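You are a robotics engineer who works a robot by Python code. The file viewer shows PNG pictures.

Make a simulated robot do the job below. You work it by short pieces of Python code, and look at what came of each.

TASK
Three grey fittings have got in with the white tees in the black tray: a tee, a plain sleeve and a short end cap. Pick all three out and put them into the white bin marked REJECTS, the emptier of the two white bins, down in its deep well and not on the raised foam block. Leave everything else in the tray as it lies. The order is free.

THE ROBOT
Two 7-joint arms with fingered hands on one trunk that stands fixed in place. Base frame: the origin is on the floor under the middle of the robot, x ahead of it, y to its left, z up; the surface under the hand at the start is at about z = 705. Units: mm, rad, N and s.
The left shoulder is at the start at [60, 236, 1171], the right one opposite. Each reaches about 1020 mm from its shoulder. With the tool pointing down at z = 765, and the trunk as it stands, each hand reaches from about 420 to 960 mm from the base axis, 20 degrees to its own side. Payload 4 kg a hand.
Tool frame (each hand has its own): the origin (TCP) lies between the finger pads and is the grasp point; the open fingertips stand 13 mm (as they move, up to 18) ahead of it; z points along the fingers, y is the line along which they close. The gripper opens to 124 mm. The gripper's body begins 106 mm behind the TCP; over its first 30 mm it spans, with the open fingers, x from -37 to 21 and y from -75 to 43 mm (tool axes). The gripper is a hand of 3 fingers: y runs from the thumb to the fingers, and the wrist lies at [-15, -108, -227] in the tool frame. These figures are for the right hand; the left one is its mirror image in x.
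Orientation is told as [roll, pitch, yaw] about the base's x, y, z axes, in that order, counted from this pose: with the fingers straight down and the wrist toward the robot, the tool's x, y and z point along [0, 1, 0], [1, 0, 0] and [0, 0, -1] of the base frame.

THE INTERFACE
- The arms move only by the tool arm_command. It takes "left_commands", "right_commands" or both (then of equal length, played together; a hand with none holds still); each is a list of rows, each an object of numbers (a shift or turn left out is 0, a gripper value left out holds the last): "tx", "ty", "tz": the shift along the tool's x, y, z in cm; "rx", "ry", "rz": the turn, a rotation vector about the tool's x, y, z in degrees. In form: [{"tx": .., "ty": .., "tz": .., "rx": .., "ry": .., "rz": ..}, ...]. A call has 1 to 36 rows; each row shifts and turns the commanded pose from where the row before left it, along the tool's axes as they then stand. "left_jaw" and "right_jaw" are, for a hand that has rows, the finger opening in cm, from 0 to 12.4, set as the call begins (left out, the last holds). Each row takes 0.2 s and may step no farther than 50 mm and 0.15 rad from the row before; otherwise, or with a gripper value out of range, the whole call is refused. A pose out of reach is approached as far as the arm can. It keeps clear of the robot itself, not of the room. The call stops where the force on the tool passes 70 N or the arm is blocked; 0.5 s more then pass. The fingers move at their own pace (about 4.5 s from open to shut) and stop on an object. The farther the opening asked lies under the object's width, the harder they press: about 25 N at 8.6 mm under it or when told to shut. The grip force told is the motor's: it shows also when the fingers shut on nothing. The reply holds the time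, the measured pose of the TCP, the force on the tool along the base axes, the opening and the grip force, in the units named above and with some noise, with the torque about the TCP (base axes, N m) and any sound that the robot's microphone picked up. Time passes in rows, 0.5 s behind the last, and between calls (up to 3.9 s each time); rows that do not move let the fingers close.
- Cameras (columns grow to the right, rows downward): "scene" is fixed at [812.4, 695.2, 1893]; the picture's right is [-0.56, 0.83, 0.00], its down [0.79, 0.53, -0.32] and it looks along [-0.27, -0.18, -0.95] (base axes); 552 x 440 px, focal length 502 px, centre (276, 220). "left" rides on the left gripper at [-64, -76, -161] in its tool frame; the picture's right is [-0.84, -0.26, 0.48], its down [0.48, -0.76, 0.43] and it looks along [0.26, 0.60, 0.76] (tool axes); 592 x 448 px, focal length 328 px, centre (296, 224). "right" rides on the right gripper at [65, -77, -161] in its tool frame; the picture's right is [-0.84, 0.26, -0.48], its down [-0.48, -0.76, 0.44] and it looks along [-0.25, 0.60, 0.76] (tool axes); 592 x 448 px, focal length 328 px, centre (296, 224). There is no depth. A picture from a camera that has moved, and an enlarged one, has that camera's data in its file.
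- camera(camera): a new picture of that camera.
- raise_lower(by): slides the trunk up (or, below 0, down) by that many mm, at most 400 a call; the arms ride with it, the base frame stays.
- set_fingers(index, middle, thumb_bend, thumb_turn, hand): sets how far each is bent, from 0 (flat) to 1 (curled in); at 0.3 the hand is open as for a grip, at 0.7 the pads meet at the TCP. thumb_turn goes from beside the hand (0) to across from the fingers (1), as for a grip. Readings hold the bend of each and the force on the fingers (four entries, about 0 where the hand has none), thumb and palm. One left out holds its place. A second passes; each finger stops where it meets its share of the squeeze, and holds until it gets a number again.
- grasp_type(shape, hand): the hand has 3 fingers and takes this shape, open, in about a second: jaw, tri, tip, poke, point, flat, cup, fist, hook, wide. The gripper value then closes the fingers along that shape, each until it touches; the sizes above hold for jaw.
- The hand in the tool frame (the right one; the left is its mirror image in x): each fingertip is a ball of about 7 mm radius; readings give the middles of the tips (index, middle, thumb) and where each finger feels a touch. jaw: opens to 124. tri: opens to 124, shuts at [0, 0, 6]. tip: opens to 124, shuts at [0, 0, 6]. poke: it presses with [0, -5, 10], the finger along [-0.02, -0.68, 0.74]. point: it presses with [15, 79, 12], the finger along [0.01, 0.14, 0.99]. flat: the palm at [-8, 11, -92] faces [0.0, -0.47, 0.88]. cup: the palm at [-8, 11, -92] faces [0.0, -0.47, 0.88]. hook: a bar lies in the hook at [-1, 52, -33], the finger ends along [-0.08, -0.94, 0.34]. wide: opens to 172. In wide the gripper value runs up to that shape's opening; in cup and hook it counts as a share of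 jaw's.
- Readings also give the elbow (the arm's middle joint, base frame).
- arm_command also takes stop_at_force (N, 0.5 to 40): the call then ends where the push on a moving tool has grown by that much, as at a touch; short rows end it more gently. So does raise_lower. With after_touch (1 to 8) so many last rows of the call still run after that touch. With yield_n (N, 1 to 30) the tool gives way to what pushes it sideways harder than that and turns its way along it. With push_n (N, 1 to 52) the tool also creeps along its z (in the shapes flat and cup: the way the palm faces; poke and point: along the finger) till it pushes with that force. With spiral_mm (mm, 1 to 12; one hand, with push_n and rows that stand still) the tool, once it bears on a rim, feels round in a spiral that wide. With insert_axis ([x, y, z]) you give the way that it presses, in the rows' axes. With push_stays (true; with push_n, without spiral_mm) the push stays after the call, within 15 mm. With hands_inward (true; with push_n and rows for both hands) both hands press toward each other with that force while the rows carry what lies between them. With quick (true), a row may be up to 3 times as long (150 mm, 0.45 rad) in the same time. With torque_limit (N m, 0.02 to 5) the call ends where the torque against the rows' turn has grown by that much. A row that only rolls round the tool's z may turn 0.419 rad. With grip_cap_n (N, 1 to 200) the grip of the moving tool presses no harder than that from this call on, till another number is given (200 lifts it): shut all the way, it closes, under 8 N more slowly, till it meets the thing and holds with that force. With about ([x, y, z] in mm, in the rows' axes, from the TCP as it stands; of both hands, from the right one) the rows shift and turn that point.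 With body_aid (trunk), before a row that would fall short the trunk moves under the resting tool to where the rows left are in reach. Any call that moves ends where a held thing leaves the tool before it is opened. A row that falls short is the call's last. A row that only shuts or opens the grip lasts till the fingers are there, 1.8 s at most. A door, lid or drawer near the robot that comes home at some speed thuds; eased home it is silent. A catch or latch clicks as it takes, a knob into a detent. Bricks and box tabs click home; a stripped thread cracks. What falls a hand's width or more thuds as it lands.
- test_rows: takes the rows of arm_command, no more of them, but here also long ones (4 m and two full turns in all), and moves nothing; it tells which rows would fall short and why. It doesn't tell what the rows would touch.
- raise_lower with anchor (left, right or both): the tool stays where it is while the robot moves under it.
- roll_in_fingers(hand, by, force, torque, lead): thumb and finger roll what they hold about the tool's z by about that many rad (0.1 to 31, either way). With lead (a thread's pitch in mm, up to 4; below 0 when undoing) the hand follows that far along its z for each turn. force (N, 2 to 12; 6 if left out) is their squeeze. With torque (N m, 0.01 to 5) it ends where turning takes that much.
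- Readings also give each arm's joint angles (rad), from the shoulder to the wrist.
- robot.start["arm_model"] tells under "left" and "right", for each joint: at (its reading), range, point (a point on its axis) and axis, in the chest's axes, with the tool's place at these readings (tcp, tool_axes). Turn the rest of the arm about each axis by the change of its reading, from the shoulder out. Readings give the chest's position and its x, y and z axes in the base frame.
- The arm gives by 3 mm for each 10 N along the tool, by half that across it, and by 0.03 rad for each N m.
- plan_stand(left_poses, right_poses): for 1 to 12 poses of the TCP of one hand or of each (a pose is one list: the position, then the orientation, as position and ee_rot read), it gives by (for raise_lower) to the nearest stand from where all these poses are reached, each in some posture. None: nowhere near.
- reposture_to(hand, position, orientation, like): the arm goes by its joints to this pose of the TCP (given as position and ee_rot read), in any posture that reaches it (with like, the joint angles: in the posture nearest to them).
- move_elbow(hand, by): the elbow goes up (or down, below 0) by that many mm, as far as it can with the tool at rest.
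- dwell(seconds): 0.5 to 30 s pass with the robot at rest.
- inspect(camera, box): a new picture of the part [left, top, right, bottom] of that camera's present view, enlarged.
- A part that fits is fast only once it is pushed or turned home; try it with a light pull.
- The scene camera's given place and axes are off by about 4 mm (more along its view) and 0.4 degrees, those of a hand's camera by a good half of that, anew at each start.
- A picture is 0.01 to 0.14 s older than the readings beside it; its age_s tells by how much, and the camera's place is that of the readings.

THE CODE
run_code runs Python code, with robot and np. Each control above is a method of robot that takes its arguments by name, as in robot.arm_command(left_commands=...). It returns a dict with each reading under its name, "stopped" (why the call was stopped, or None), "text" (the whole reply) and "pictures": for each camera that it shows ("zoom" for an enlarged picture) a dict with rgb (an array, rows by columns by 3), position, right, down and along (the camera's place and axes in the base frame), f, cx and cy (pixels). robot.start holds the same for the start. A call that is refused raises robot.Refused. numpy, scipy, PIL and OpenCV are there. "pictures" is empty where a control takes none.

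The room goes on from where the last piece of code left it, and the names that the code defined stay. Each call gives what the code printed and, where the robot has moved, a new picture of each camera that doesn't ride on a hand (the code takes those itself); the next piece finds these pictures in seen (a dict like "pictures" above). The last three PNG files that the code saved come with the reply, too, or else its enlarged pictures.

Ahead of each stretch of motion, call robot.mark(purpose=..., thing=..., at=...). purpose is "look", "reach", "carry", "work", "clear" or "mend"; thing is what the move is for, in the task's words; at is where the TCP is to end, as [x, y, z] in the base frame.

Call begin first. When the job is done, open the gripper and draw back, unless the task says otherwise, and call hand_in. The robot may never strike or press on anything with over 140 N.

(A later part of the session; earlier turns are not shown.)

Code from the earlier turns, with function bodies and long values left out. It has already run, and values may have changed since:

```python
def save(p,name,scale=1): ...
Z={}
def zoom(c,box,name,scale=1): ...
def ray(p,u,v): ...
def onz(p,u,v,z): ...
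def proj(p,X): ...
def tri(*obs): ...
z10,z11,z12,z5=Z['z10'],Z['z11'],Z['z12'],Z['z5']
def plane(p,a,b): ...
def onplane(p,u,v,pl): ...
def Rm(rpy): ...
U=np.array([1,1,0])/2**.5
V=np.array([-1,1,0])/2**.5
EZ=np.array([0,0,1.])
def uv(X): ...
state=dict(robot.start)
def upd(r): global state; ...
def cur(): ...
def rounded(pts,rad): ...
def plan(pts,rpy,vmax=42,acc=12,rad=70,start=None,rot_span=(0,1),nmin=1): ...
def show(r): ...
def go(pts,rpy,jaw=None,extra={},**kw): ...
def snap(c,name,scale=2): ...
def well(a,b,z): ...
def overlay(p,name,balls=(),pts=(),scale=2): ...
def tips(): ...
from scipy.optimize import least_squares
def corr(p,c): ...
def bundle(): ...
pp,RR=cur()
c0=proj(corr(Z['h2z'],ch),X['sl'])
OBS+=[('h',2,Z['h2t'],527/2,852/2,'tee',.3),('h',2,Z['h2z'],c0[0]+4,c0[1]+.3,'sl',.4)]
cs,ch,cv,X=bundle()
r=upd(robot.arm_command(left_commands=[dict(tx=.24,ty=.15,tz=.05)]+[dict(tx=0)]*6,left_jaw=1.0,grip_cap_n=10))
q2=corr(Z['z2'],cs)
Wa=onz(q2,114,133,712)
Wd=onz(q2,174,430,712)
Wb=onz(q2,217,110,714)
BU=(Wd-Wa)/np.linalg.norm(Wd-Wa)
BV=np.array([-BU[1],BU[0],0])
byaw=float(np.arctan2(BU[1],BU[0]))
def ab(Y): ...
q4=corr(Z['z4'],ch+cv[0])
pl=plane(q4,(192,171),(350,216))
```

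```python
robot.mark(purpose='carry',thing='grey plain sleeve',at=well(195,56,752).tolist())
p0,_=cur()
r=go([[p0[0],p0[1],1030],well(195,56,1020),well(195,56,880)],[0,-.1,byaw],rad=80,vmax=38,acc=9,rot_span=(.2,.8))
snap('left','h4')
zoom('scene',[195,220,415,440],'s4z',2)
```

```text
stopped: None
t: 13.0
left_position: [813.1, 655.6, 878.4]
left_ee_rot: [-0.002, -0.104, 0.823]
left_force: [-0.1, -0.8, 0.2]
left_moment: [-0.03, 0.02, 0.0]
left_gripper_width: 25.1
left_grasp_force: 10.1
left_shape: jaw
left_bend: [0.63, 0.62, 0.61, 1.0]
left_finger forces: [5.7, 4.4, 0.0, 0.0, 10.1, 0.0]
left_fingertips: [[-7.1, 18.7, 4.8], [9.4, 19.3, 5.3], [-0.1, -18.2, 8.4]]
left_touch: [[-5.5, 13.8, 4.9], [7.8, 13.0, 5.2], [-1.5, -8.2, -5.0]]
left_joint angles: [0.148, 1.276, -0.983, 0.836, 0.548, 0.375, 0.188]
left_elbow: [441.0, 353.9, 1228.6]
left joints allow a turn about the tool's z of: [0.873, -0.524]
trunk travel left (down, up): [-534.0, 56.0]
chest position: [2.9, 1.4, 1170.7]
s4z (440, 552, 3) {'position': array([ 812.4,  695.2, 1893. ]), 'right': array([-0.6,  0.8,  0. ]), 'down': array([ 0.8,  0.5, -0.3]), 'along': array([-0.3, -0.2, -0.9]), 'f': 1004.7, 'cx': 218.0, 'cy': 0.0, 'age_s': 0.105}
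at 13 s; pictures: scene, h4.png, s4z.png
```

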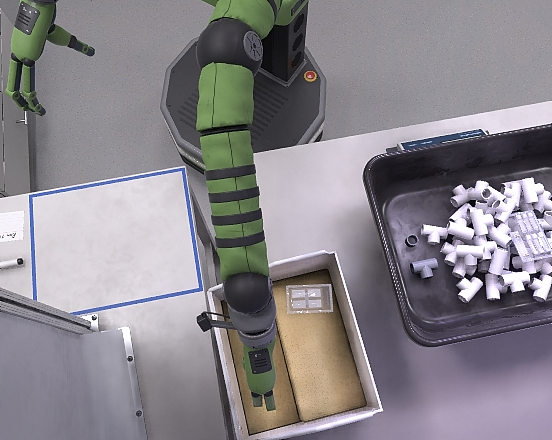

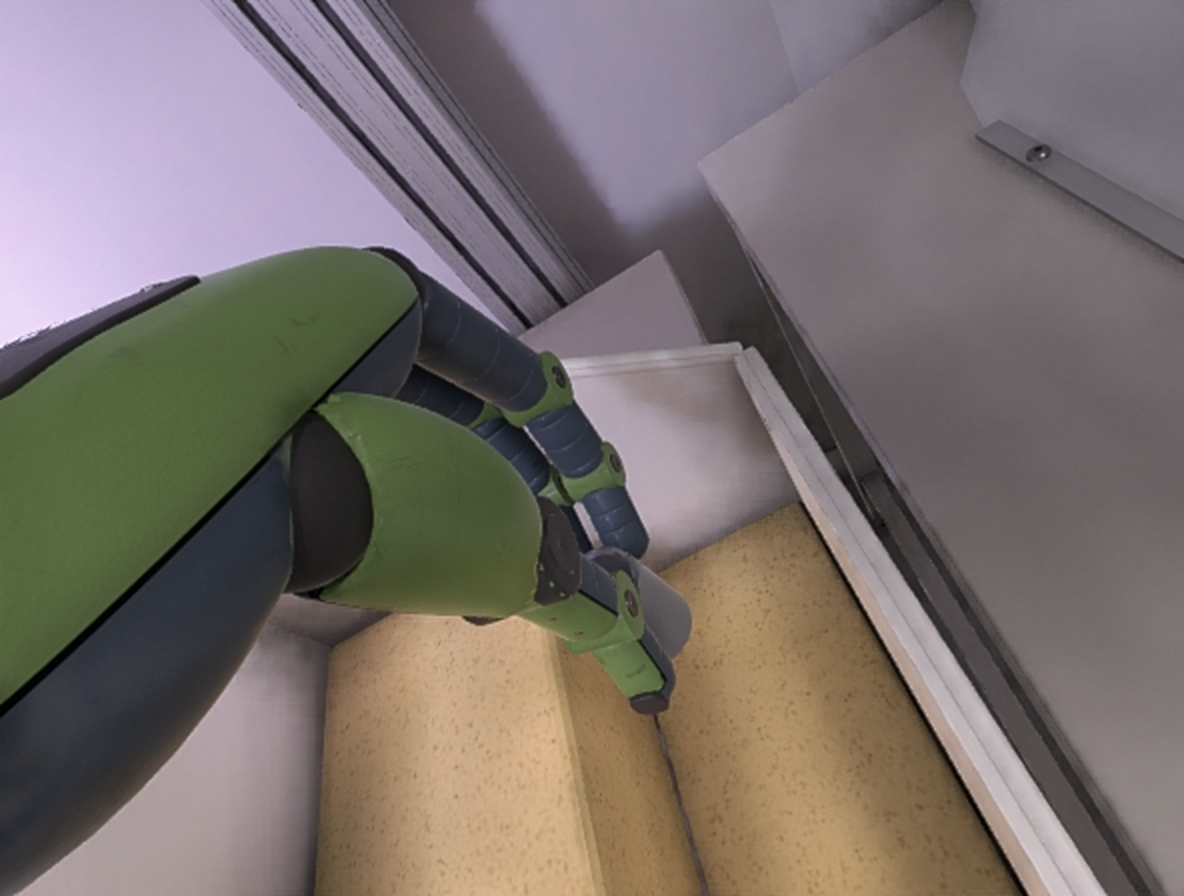

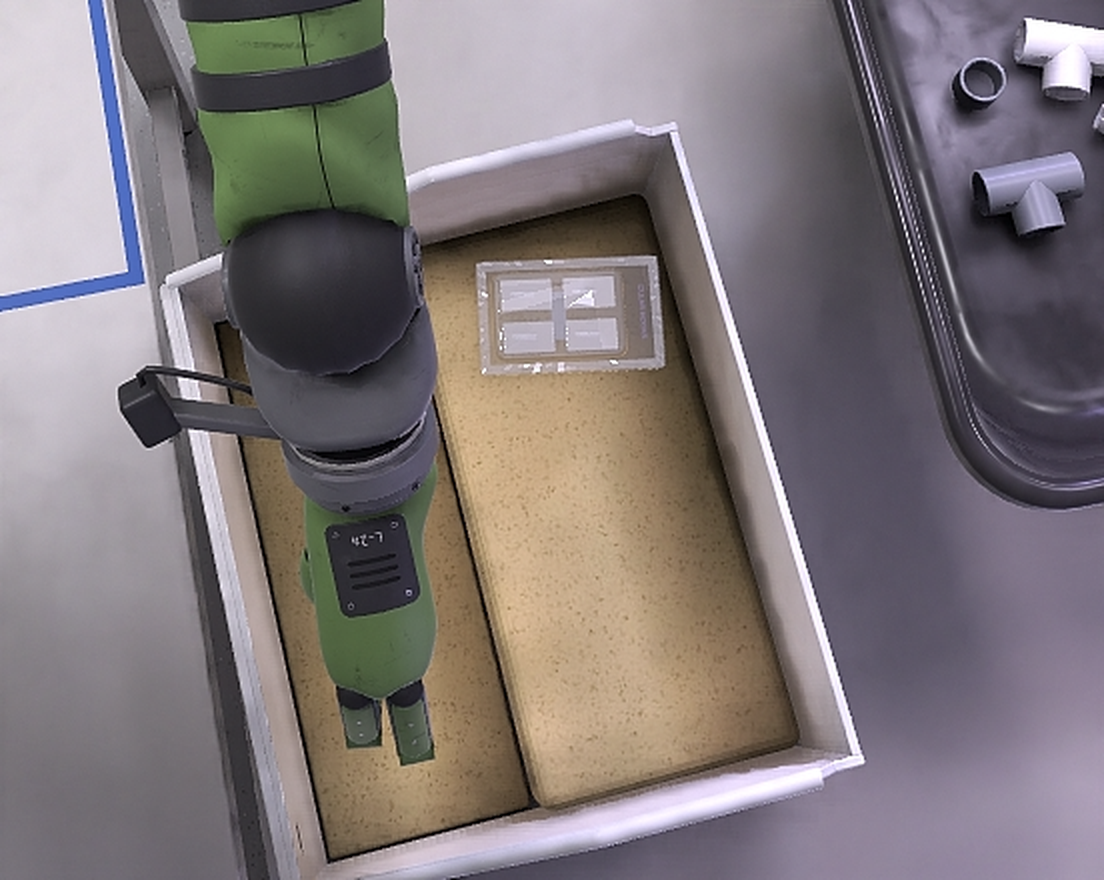

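```python
import cv2
a=zoom('left',[330,235,500,448],'h4z',2)
qa=corr(a,ch);qb=corr(Z['z7'],cs)
print(ab(tri((corr(Z['h4'],ch),400,250.5),(qb,213,407))[0]))
def rect(q,z,A,B):
    aa,bb=np.meshgrid(A,B,indexing='ij');Y=Wa+aa[...,None]*BU+bb[...,None]*BV+EZ*z-q['position']
    w=Y@q['along'];u=q['cx']+q['f']*(Y@q['right'])/w;v=q['cy']+q['f']*(Y@q['down'])/w
    g=cv2.remap(q['rgb'].astype('float32').mean(2),u.astype('float32')-.5,v.astype('float32')-.5,cv2.INTER_LINEAR)
    return cv2.GaussianBlur(g,(0,0),1.2)-cv2.GaussianBlur(g,(0,0),6)
for z in range(706,736,3):
    t=rect(qb,z,np.arange(200,275,.4),np.arange(20,85,.4));im=rect(qa,z,np.arange(190,285,.4),np.arange(10,95,.4))
    m=cv2.matchTemplate(im,t,cv2.TM_CCOEFF_NORMED);i=np.unravel_index(m.argmax(),m.shape);print(z,round(float(m.max()),3),(np.array(i)-25)*.4)
```

```text
h4z (448, 592, 3) {'position': array([ 797. ,  542.8, 1030.5]), 'right': array([ 0.5, -0.7, -0.5]), 'down': array([-0.8, -0.2, -0.5]), 'along': array([ 0.3,  0.7, -0.7]), 'f': 690.7, 'cx': 45.7, 'cy': -23.1, 'age_s': 0.101}
[300.4   2.4 707.2]
706 0.759 [2.  2.8]
709 0.804 [0.8 2. ]
712 0.835 [-0.8  1.6]
715 0.84 [-2.   0.8]
718 0.786 [-3.2  0. ]
721 0.73 [-4.4 -0.4]
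724 0.63 [-5.6 -1.2]
727 0.521 [-6.8 -1.6]
730 0.421 [-8.4 -2.4]
733 0.326 [-9.6 -2.8]
at 13 s; pictures: h4z.png
```

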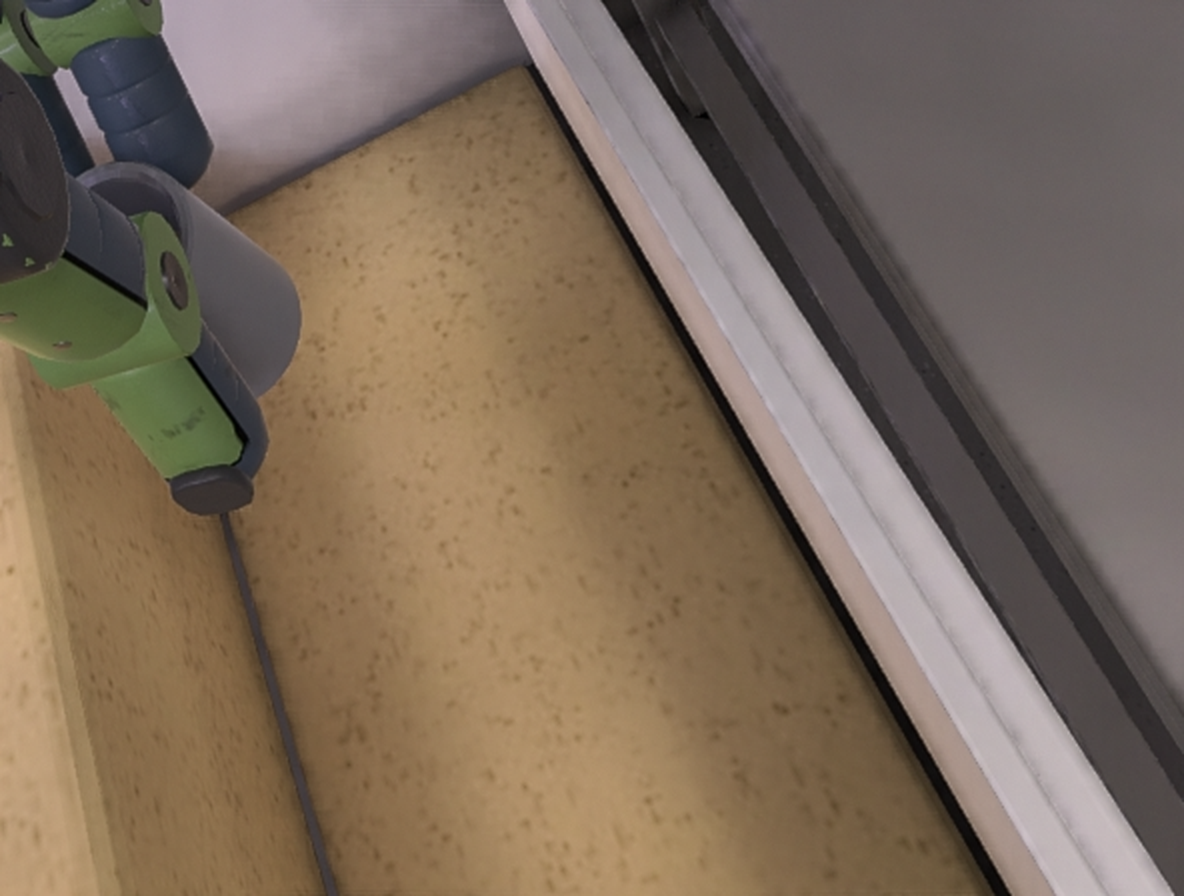

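```python
robot.mark(purpose='carry',thing='grey plain sleeve',at=well(195,56,747).tolist())
r=go([well(195,56,768)],[0,-.1,byaw],vmax=30,acc=9)
if r['stopped'] is None:
    r=go([well(195,56,742)],state['left_ee_rot'],vmax=3,acc=5,extra=dict(stop_at_force=2.0))
snap('left','h5')
zoom('scene',[195,220,415,440],'s5z',2)
```

```text
stopped: None
t: 14.8
left_position: [813.0, 658.0, 769.4]
left_ee_rot: [0.0, -0.098, 0.822]
left_force: [-0.1, -0.7, 0.6]
left_moment: [0.0, 0.0, 0.0]
left_gripper_width: 24.0
left_grasp_force: 9.6
left_shape: jaw
left_bend: [0.62, 0.62, 0.62, 1.0]
left_finger forces: [5.1, 4.1, 0.0, 0.0, 9.4, 0.0]
left_fingertips: [[-7.8, 18.4, 5.7], [9.4, 19.3, 5.3], [0.1, -18.9, 7.8]]
left_touch: [[-5.8, 14.9, 4.8], [6.9, 13.6, 4.9], [-2.9, -7.8, -5.0]]
left_joint angles: [0.271, 1.482, -1.002, 0.628, 0.543, 0.346, 0.302]
left_elbow: [434.6, 372.2, 1137.7]
left joints allow a turn about the tool's z of: [0.698, -0.349]
trunk travel left (down, up): [-534.0, 56.0]
chest position: [2.9, 1.5, 1170.7]
stopped: stopped in row 10 (left hand): the force on the tool changed by as much as was asked; the commanded pose now lies on the row's line, as far along as the tool got
t: 17.4
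left_position: [814.6, 657.1, 747.7]
left_ee_rot: [-0.002, -0.101, 0.824]
left_force: [-0.1, -0.5, 0.9]
left_moment: [-0.01, 0.0, 0.0]
left_gripper_width: 23.8
left_grasp_force: 9.9
left_shape: jaw
left_bend: [0.62, 0.62, 0.62, 1.0]
left_finger forces: [5.1, 4.9, 0.0, 0.0, 10.1, 0.0]
left_fingertips: [[-7.8, 18.4, 5.7], [9.4, 19.3, 5.3], [-0.2, -18.8, 7.8]]
left_touch: [[-6.6, 14.6, 4.6], [6.8, 14.9, 5.5], [-2.5, -8.1, -5.4]]
left_joint angles: [0.305, 1.536, -1.026, 0.552, 0.536, 0.358, 0.353]
left_elbow: [430.5, 376.1, 1114.0]
left joints allow a turn about the tool's z of: [0.524, -0.175]
trunk travel left (down, up): [-534.0, 56.0]
chest position: [2.8, 1.4, 1170.6]
stopped in row 10 (left hand): the force on the tool changed by as much as was asked; the commanded pose now lies on the row's line, as far along as the tool got
s5z (440, 552, 3) {'position': array([ 812.4,  695.2, 1893. ]), 'right': array([-0.6,  0.8,  0. ]), 'down': array([ 0.8,  0.5, -0.3]), 'along': array([-0.3, -0.2, -0.9]), 'f': 1004.7, 'cx': 218.0, 'cy': 0.0, 'age_s': 0.075}
at 17 s; pictures: scene, h5.png, s5z.png
```

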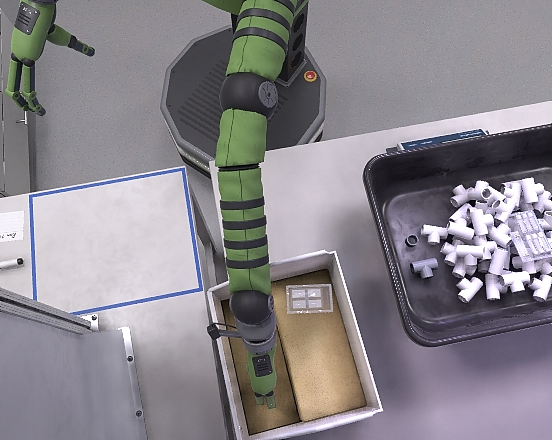

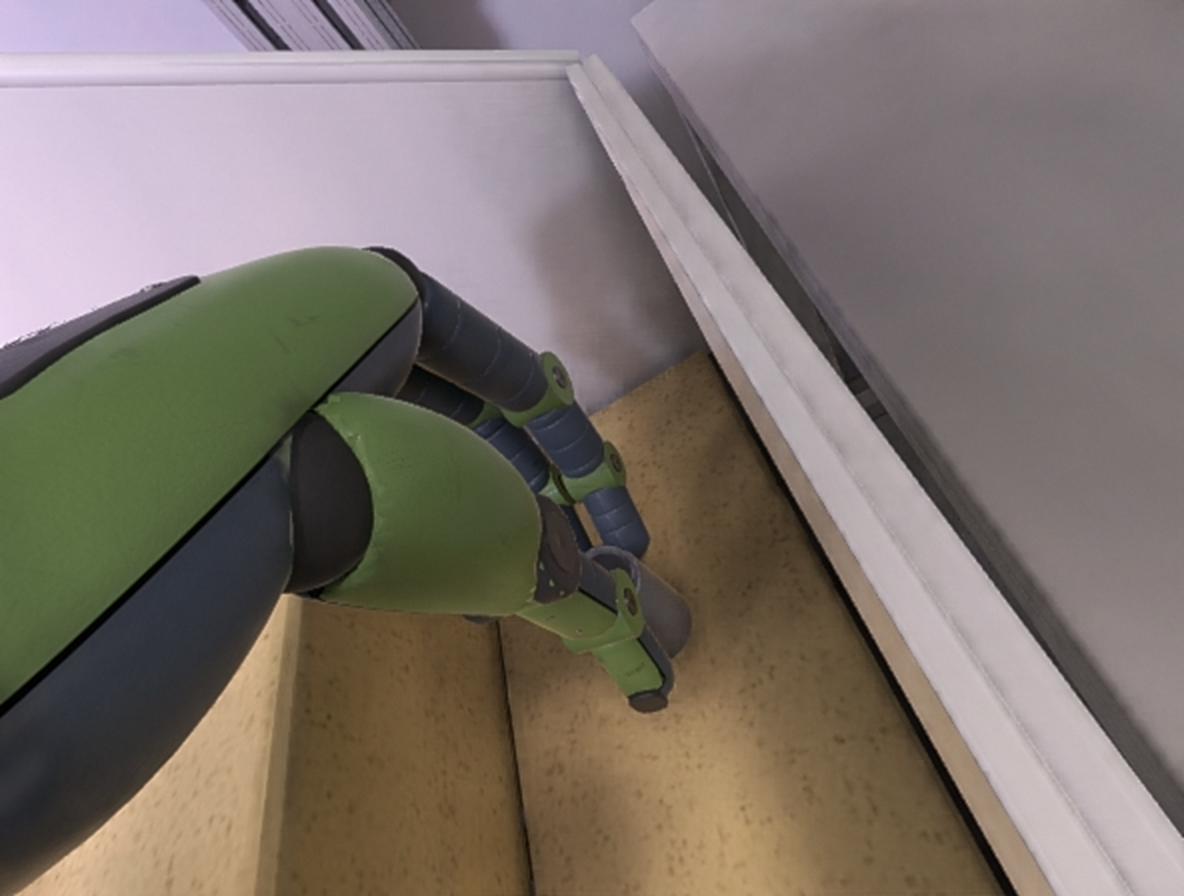

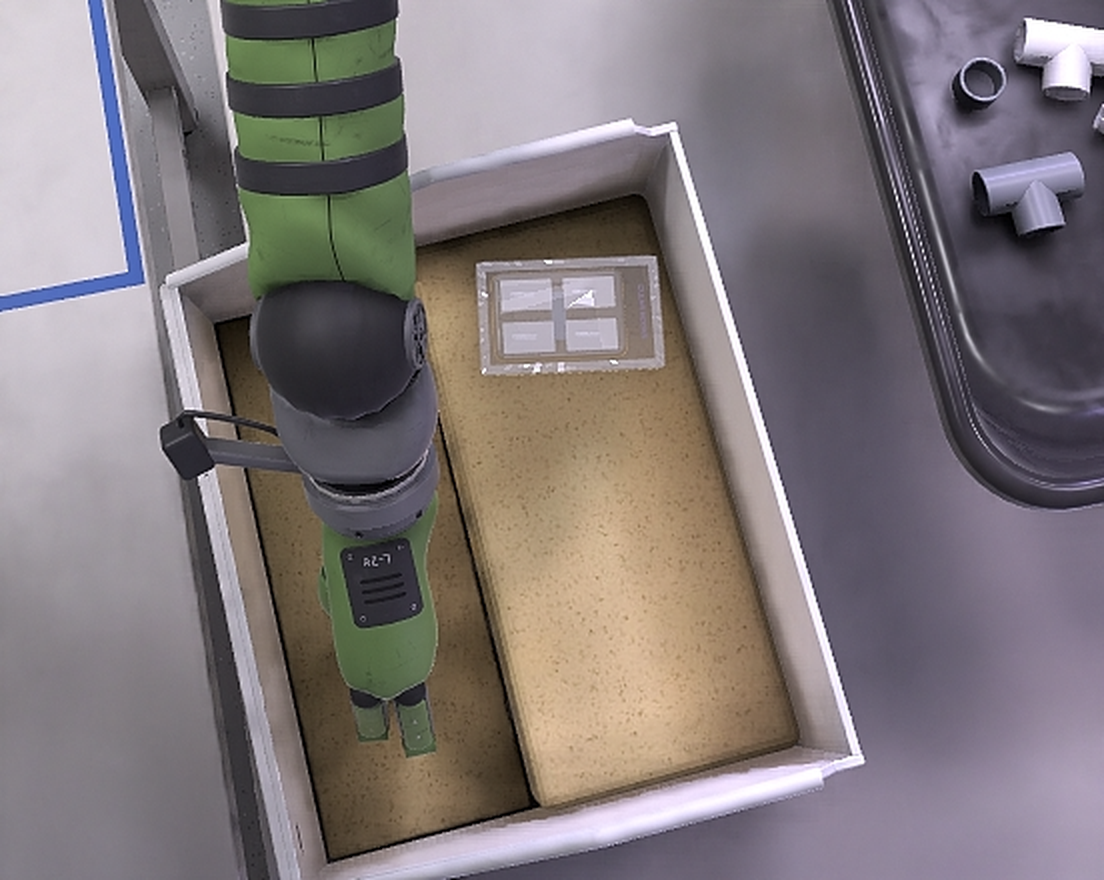

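```python
p0,_=cur()
robot.mark(purpose='clear',thing='grey plain sleeve',at=p0.tolist())
r=upd(robot.arm_command(left_commands=[dict(tx=0)]*2,left_jaw=5.6));show(r)
TG=U*886.2+V*275.8+EZ*839;print(TG)
if state['left_gripper_width']>40:
    robot.mark(purpose='reach',thing='grey tee',at=TG.tolist())
    r=go([[p0[0],p0[1],1000],[TG[0],TG[1],1025],[TG[0],TG[1],900]],[0,.04,np.pi/4],rad=80,vmax=42,acc=10,rot_span=(.25,.8))
    snap('left','h6')
    a=zoom('left',[290,300,470,448],'h6z',2)
    print(proj(corr(a,ch),X['tee'])*2)
```

```text
stopped: None
t: 18.9
left_position: [814.2, 657.6, 748.0]
left_ee_rot: [-0.002, -0.101, 0.824]
left_force: [0.1, 0.2, -0.3]
left_mean force: [0.02, 0.02, 0.31]
left_moment: [0.0, 0.02, 0.01]
left_gripper_width: 56.0
left_grasp_force: 0.1
left_shape: jaw
left_bend: [0.51, 0.52, 0.52, 1.0]
left_finger forces: [0.0, 0.0, 0.1, 0.1, 0.0, 0.0]
left_fingertips: [[-7.9, 35.3, 4.9], [9.8, 35.3, 5.4], [0.0, -35.8, 7.1]]
left_joint angles: [0.304, 1.534, -1.023, 0.559, 0.536, 0.353, 0.346]
left_elbow: [426.9, 375.3, 1115.7]
left joints allow a turn about the tool's z of: [0.524, -0.175]
trunk travel left (down, up): [-534.0, 56.0]
chest position: [2.8, 1.5, 1170.7]
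[431.6 821.7 839. ]
stopped: None
t: 23.8
left_position: [429.9, 819.0, 903.7]
left_ee_rot: [0.006, 0.048, 0.793]
left_force: [-0.7, 0.8, -0.2]
left_moment: [-0.01, 0.0, -0.02]
left_gripper_width: 56.0
left_grasp_force: 0.0
left_shape: jaw
left_bend: [0.51, 0.52, 0.51, 1.0]
left_finger forces: [0.0, 0.1, 0.0, 0.0, 0.1, 0.0]
left_fingertips: [[-7.9, 35.3, 4.9], [9.8, 35.3, 5.4], [0.0, -35.8, 7.1]]
left_joint angles: [0.922, 0.571, -0.176, 1.58, 0.674, 0.141, -0.942]
left_elbow: [205.3, 531.8, 1399.1]
left joints allow a turn about the tool's z of: [1.92, -2.618]
trunk travel left (down, up): [-534.0, 56.0]
chest position: [1.8, 2.7, 1172.8]
h6z (448, 592, 3) {'position': array([ 429.1,  723.4, 1067.4]), 'right': array([ 0.4, -0.8, -0.5]), 'down': array([-0.9, -0.2, -0.4]), 'along': array([ 0.2,  0.6, -0.8]), 'f': 994.0, 'cx': 41.7, 'cy': -230.1, 'age_s': 0.102}
[370.6 150.9]
at 24 s; pictures: scene, h6.png, h6z.png
```

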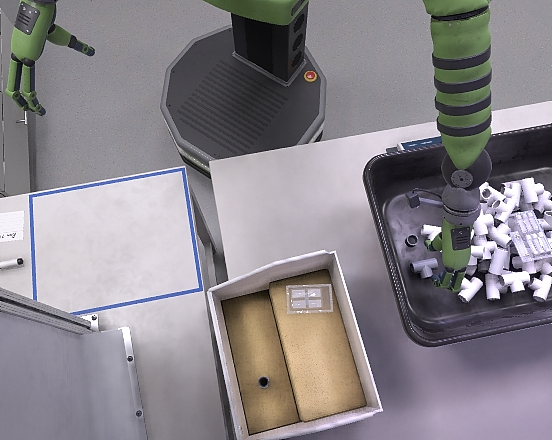

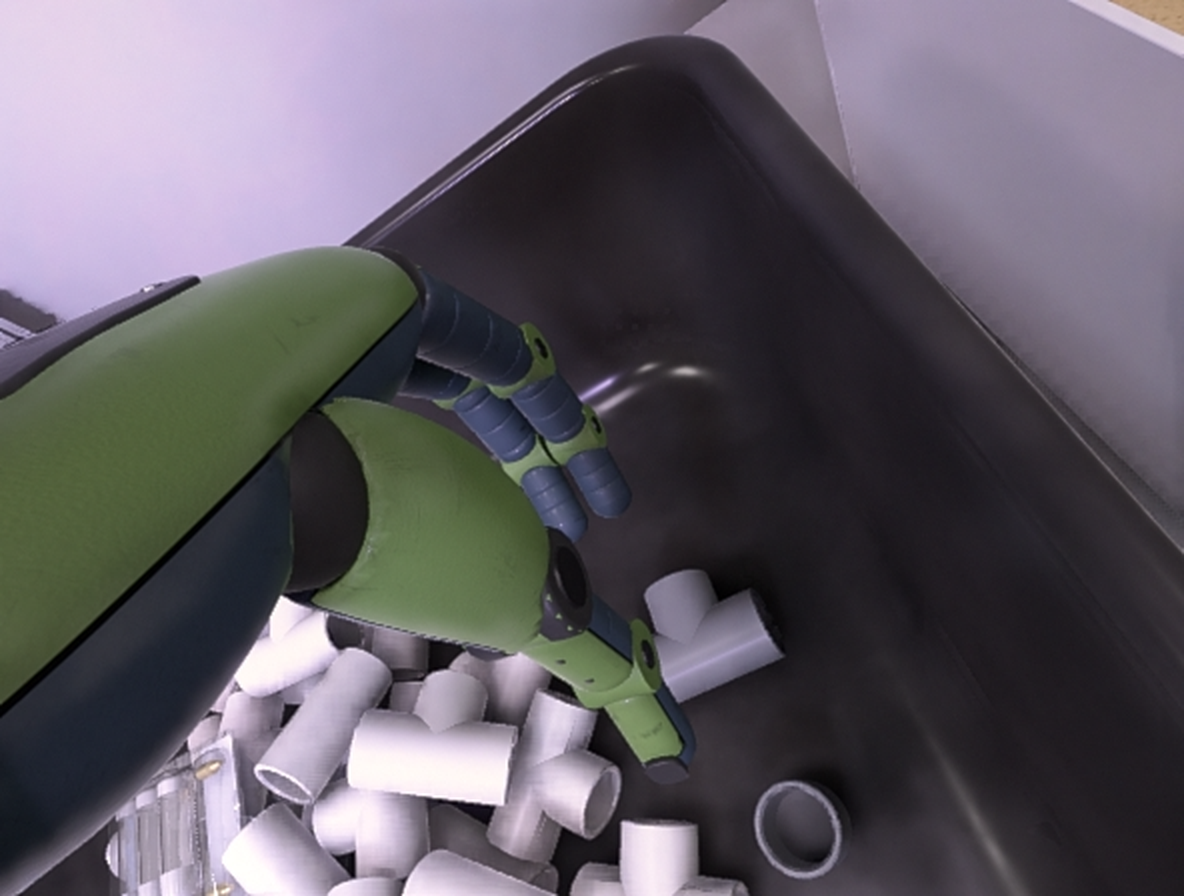

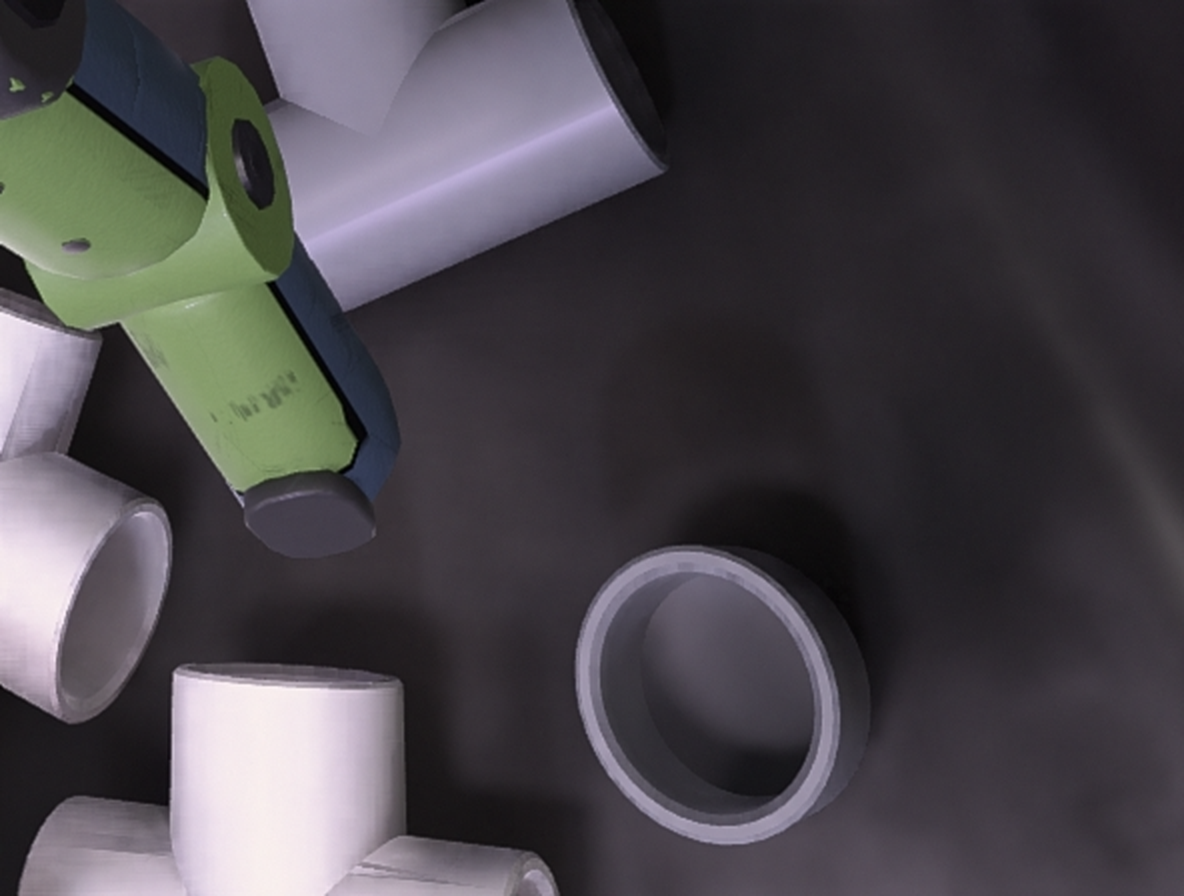

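```python
OBS+=[('h',3,Z['h6z'],376/2,137/2,'tee',.4),('h',3,Z['h6z'],707/2,695/2,'cap',.4),('s',0,z11,373/2,153/2,'cap',.4)]
q=corr(Z['h6z'],ch)
print('tee',uv(onz(q,188,68.5,846)),'back edge',uv(onz(q,345/2,311/2,833.5)),uv(onz(q,665/2,171/2,833.5)))
for z in (836,839,842,845):
    E=np.array([onz(q,u/2,v/2,z)[:2] for u,v in [(575,672),(690,545),(839,715),(727,845),(606,580),(806,815)]])
    s=least_squares(lambda c:np.linalg.norm(E-c[:2],axis=1)-c[2],[*E.mean(0),12]);print(z,s.x,uv(np.r_[s.x[:2],z]),'scene',uv(onz(corr(z11,cs),373/2,153/2,z)))
print('cap bottom scene',uv(onz(corr(z11,cs),352/2,177/2,821)))
print('white tee',uv(onz(q,403/2,683/2,833.5)),uv(onz(q,535/2,852/2,833.5)))
print(uv(cur()[0]))
print('sleeve in well',ab(onz(corr(seen['scene'],cs),264,383,750)))
```

```text
tee [881.4 274.5 846. ] back edge [868.3 289.1 833.5] [868.4 248.3 833.5]
836 [392.9 769.   12.9] [821.6 265.9 836. ] scene [818.3 267.4 836. ]
839 [393.4 768.4  12.7] [821.5 265.2 839. ] scene [819.  266.4 839. ]
842 [393.8 767.9  12.5] [821.4 264.5 842. ] scene [819.7 265.4 842. ]
845 [394.3 767.3  12.4] [821.4 263.8 845. ] scene [820.4 264.4 845. ]
cap bottom scene [819.1 266.4 821. ]
white tee [831.4 296.7 833.5] [813.6 289.  833.5]
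[883.1 275.1 903.7]
sleeve in well [204.1  57.4 750. ]
at 24 s; pictures: none, as the robot has not moved
```

```python
TG=U*886.6+V*275.0+EZ*839.5
robot.mark(purpose='reach',thing='grey tee',at=TG.tolist())
r=go([TG-U*1.0+EZ*30,TG-U*1.0],state['left_ee_rot'],vmax=16,acc=5,rad=20)
print(uv(cur()[0]),[uv(t) for t in tips()])
a=zoom('left',[255,230,425,420],'h7z',2)
a=zoom('scene',[400,225,490,310],'s7z',2)
```

```text
stopped: None
t: 25.8
left_position: [431.3, 819.5, 837.6]
left_ee_rot: [0.005, 0.044, 0.792]
left_force: [0.3, -0.5, 0.0]
left_moment: [0.03, 0.03, 0.02]
left_gripper_width: 56.0
left_grasp_force: 0.1
left_shape: jaw
left_bend: [0.51, 0.52, 0.51, 1.0]
left_finger forces: [0.1, 0.1, 0.0, 0.0, 0.0, 0.0]
left_fingertips: [[-7.9, 35.3, 4.9], [9.8, 35.3, 5.4], [0.0, -35.8, 7.1]]
left_joint angles: [1.063, 0.691, -0.002, 1.538, 0.663, 0.038, -1.005]
left_elbow: [197.2, 562.8, 1353.5]
left joints allow a turn about the tool's z of: [1.745, -2.443]
trunk travel left (down, up): [-534.0, 56.0]
chest position: [1.8, 2.7, 1172.9]
[884.4 274.5 837.6] [array([919.5, 266.9, 831.1]), array([919.4, 284.6, 830.7]), array([848.4, 274.3, 832.1])]
h7z (448, 592, 3) {'position': array([ 430. ,  725.1, 1000.9]), 'right': array([ 0.4, -0.8, -0.5]), 'down': array([-0.9, -0.2, -0.4]), 'along': array([ 0.2,  0.6, -0.8]), 'f': 774.3, 'cx': 192.3, 'cy': -14.1, 'age_s': 0.088}
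s7z (440, 552, 3) {'position': array([ 812.4,  695.2, 1893. ]), 'right': array([-0.6,  0.8,  0. ]), 'down': array([ 0.8,  0.5, -0.3]), 'along': array([-0.3, -0.2, -0.9]), 'f': 2600.3, 'cx': -598.8, 'cy': -25.9, 'age_s': 0.092}
at 26 s; pictures: scene, h7z.png, s7z.png
```

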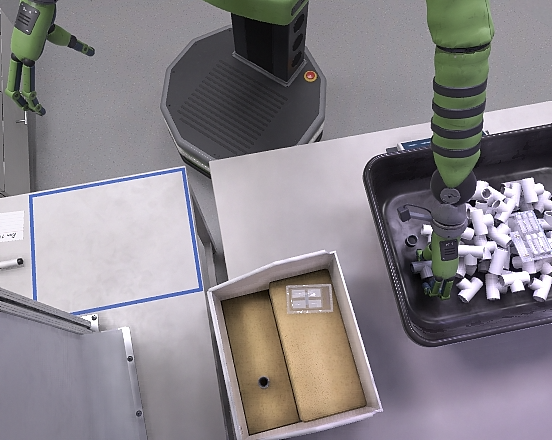

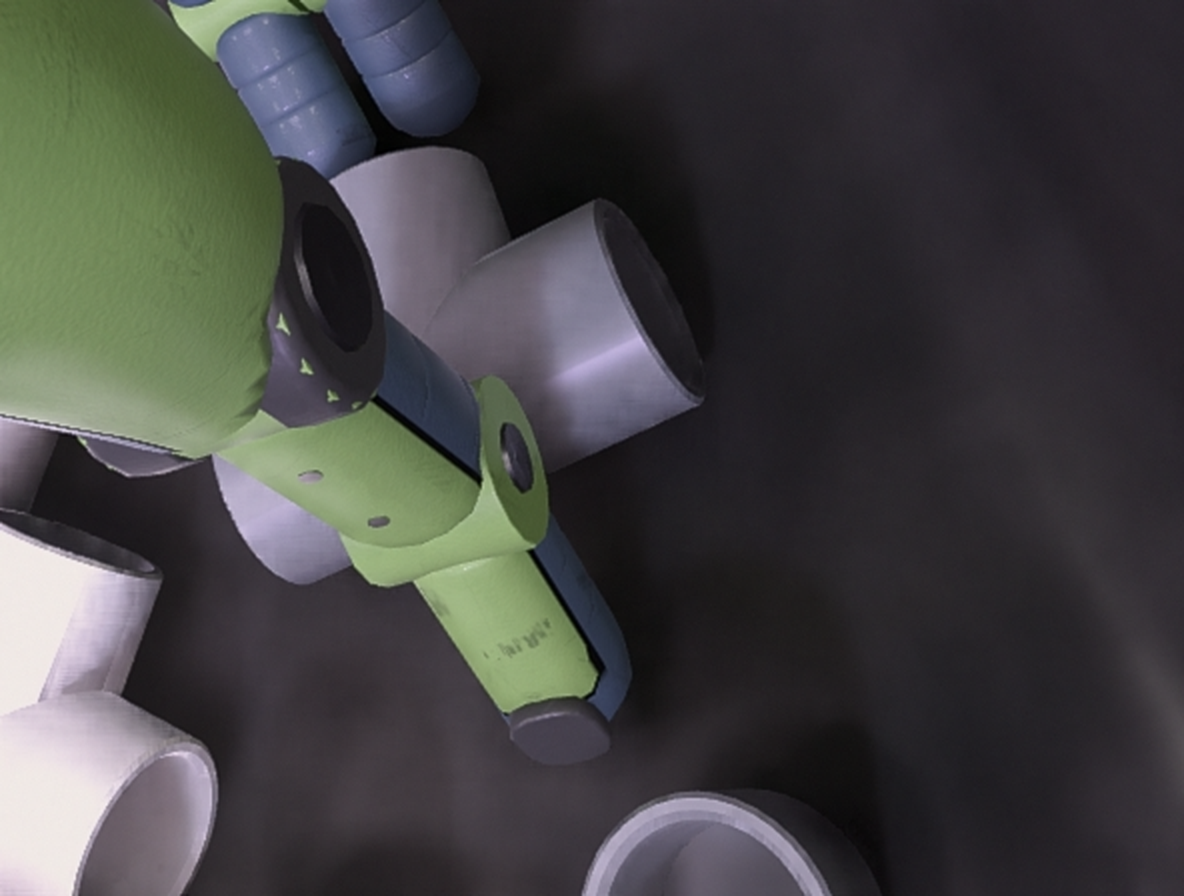

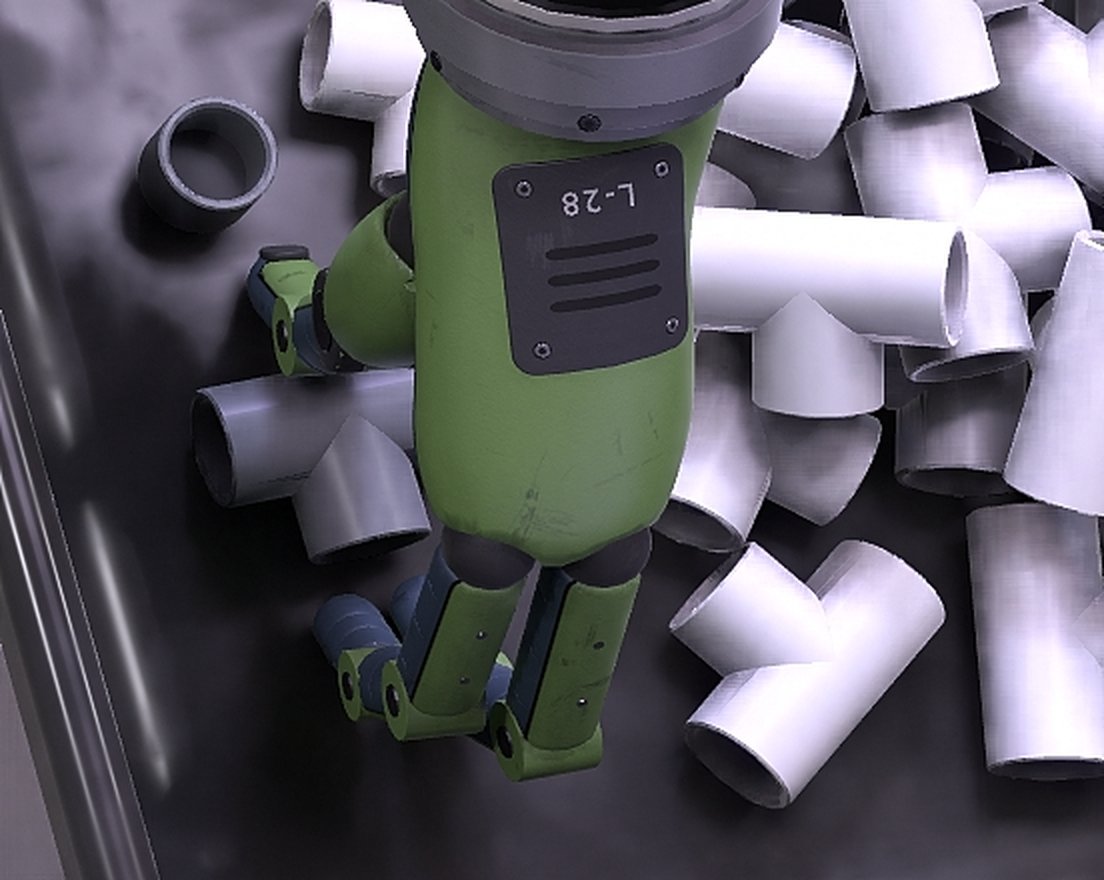

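```python
robot.mark(purpose='reach',thing='grey tee',at=TG.tolist())
r=upd(robot.arm_command(left_commands=[dict(tx=.03,ty=.2,tz=-.08)]+[dict(tx=0)]*5,left_jaw=2.2,grip_cap_n=10));show(r)
print(uv(cur()[0]),[uv(t) for t in tips()])
a=zoom('left',[255,230,425,420],'h8z',2)
a=zoom('scene',[400,225,490,310],'s8z',2)
```

```text
stopped: None
t: 27.1
left_position: [434.1, 821.5, 838.5]
left_ee_rot: [0.005, 0.044, 0.792]
left_force: [-0.4, 1.0, 0.7]
left_mean force: [0.08, 0.19, 0.43]
left_moment: [0.05, 0.01, -0.02]
left_gripper_width: 37.4
left_grasp_force: 6.9
left_shape: jaw
left_bend: [0.6, 0.58, 0.57, 1.0]
left_finger forces: [4.6, 4.0, 0.0, 0.0, 8.2, 0.1]
left_fingertips: [[-7.6, 22.9, 4.9], [8.6, 25.9, 4.2], [-0.3, -27.8, 8.7]]
left_touch: [[-11.4, 20.0, 5.3], [8.3, 20.6, 4.8], [-0.7, -16.8, -2.2]]
left_joint angles: [1.052, 0.693, -0.014, 1.529, 0.665, 0.045, -1.0]
left_elbow: [199.0, 562.5, 1348.4]
left joints allow a turn about the tool's z of: [1.745, -2.443]
trunk travel left (down, up): [-534.0, 56.0]
chest position: [1.8, 2.7, 1172.9]
[887.8 273.9 838.5] [array([910.6, 266.5, 832.6]), array([913.5, 282.7, 833.2]), array([859.7, 273.5, 831. ])]
h8z (448, 592, 3) {'position': array([ 431.3,  726.9, 1003.1]), 'right': array([ 0.4, -0.8, -0.5]), 'down': array([-0.9, -0.2, -0.4]), 'along': array([ 0.2,  0.6, -0.8]), 'f': 774.3, 'cx': 192.3, 'cy': -14.1, 'age_s': 0.074}
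s8z (440, 552, 3) {'position': array([ 812.4,  695.2, 1893. ]), 'right': array([-0.6,  0.8,  0. ]), 'down': array([ 0.8,  0.5, -0.3]), 'along': array([-0.3, -0.2, -0.9]), 'f': 2600.3, 'cx': -598.8, 'cy': -25.9, 'age_s': 0.077}
at 27 s; pictures: scene, h8z.png, s8z.png
```

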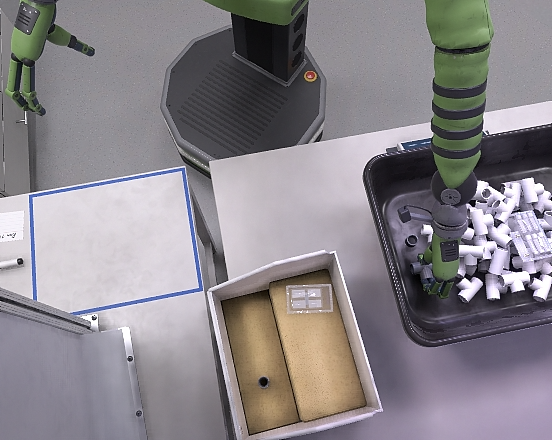

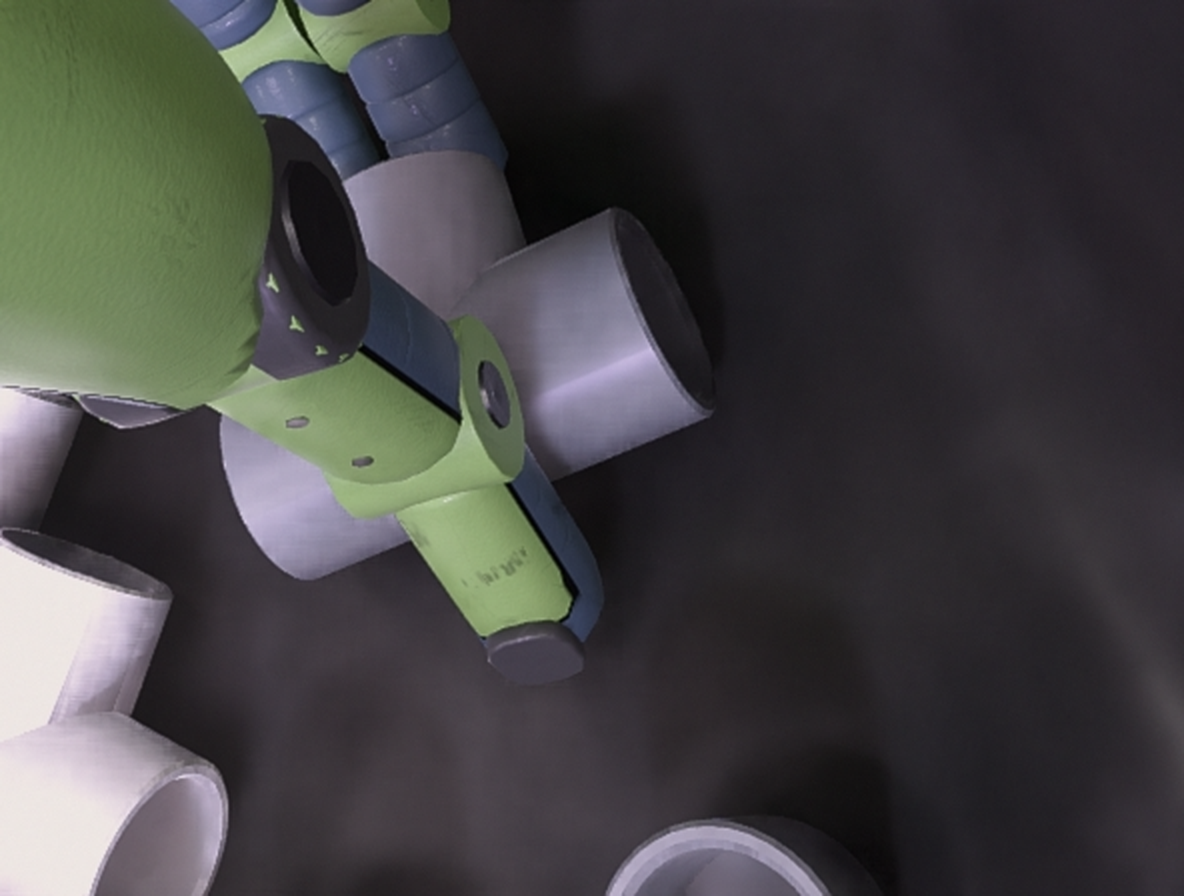

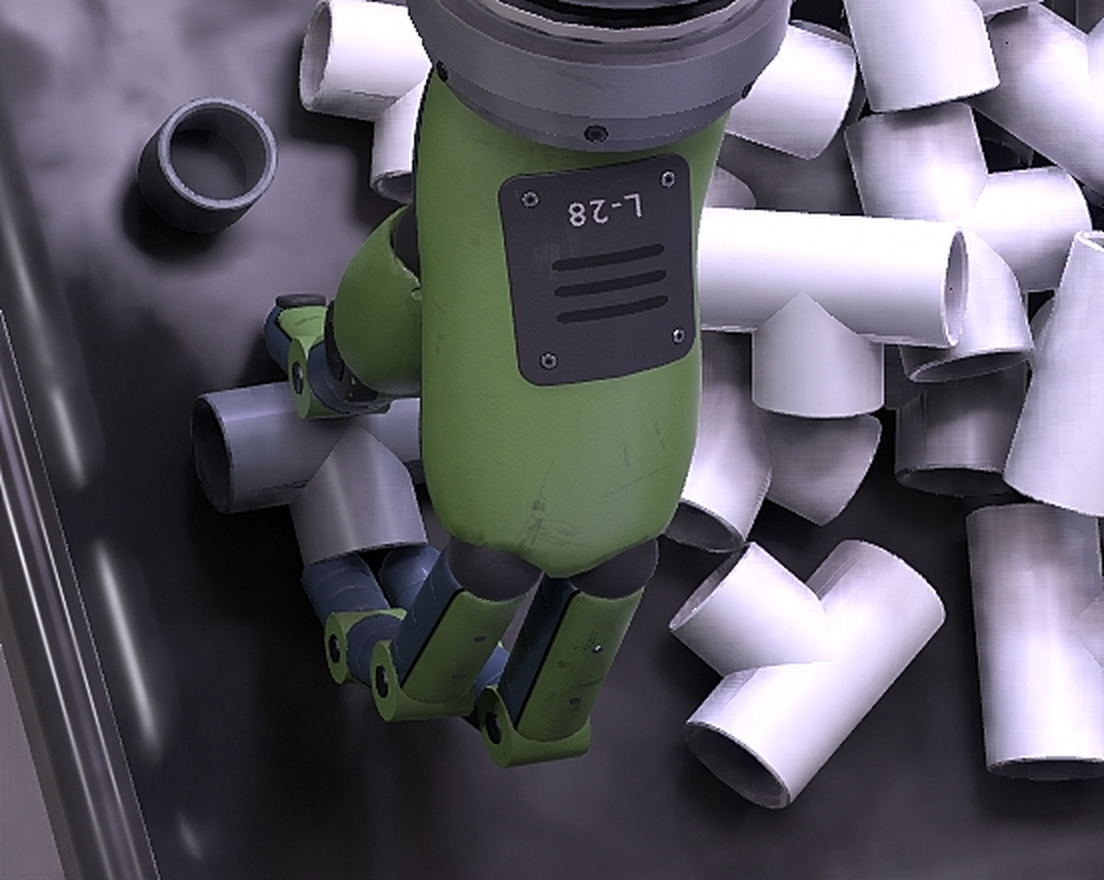

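```python
p0,_=cur()
pts=[[p0[0],p0[1],1020],well(68,55,1010),well(68,55,752)];ori=[0,.31,byaw];kw=dict(rad=75,vmax=36,acc=8,rot_span=(.2,.7))
rows,P=plan(pts,ori,**kw)
t=robot.test_rows(left_commands=rows)['text'];print(len(rows),t)
print([ab(x).round().tolist() for x in P])
if t.startswith('every row'):
    robot.mark(purpose='carry',thing='grey tee',at=well(68,55,738).tolist())
    r=go(pts,ori,**kw)
    snap('left','h9')
    zoom('scene',[195,220,415,440],'s9z',2)
    print(ab(cur()[0]))
```

```text
26 every row is in reach
left fingertips at the last pose, as now bent (base frame): [[747.0, 573.0, 740.0], [736.0, 586.0, 739.0], [707.0, 542.0, 753.0]]
[[59.0, 447.0, 844.0], [59.0, 447.0, 857.0], [59.0, 447.0, 879.0], [59.0, 447.0, 908.0], [59.0, 447.0, 943.0], [60.0, 442.0, 978.0], [60.0, 421.0, 1006.0], [61.0, 388.0, 1017.0], [62.0, 353.0, 1018.0], [62.0, 318.0, 1017.0], [63.0, 282.0, 1016.0], [64.0, 247.0, 1015.0], [65.0, 212.0, 1014.0], [65.0, 176.0, 1013.0], [66.0, 141.0, 1012.0], [67.0, 106.0, 1009.0], [68.0, 75.0, 993.0], [68.0, 58.0, 962.0], [68.0, 55.0, 927.0], [68.0, 55.0, 892.0], [68.0, 55.0, 857.0], [68.0, 55.0, 821.0], [68.0, 55.0, 792.0], [68.0, 55.0, 771.0], [68.0, 55.0, 758.0], [68.0, 55.0, 752.0]]
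stopped: None
t: 32.8
left_position: [726.4, 561.6, 753.9]
left_ee_rot: [-0.001, 0.309, 0.822]
left_force: [-0.3, 0.1, -1.2]
left_moment: [0.0, -0.02, 0.02]
left_gripper_width: 36.8
left_grasp_force: 7.6
left_shape: jaw
left_bend: [0.59, 0.58, 0.57, 1.0]
left_finger forces: [3.2, 4.1, 0.0, 0.0, 6.7, 0.0]
left_fingertips: [[-8.2, 23.9, 6.6], [9.1, 26.7, 4.6], [-0.3, -27.8, 8.7]]
left_touch: [[-11.5, 20.4, 6.1], [9.3, 21.0, 5.7], [-2.3, -17.0, -1.9]]
left_joint angles: [0.201, 1.302, -0.754, 0.939, 0.443, 0.565, 0.182]
left_elbow: [438.0, 364.3, 1208.7]
left joints allow a turn about the tool's z of: [1.047, -0.698]
trunk travel left (down, up): [-534.0, 56.0]
chest position: [3.1, 1.3, 1170.8]
s9z (440, 552, 3) {'position': array([ 812.4,  695.2, 1893. ]), 'right': array([-0.6,  0.8,  0. ]), 'down': array([ 0.8,  0.5, -0.3]), 'along': array([-0.3, -0.2, -0.9]), 'f': 1004.7, 'cx': 218.0, 'cy': 0.0, 'age_s': 0.103}
[ 66.7  55.5 753.9]
at 33 s; pictures: scene, h9.png, s9z.png
```

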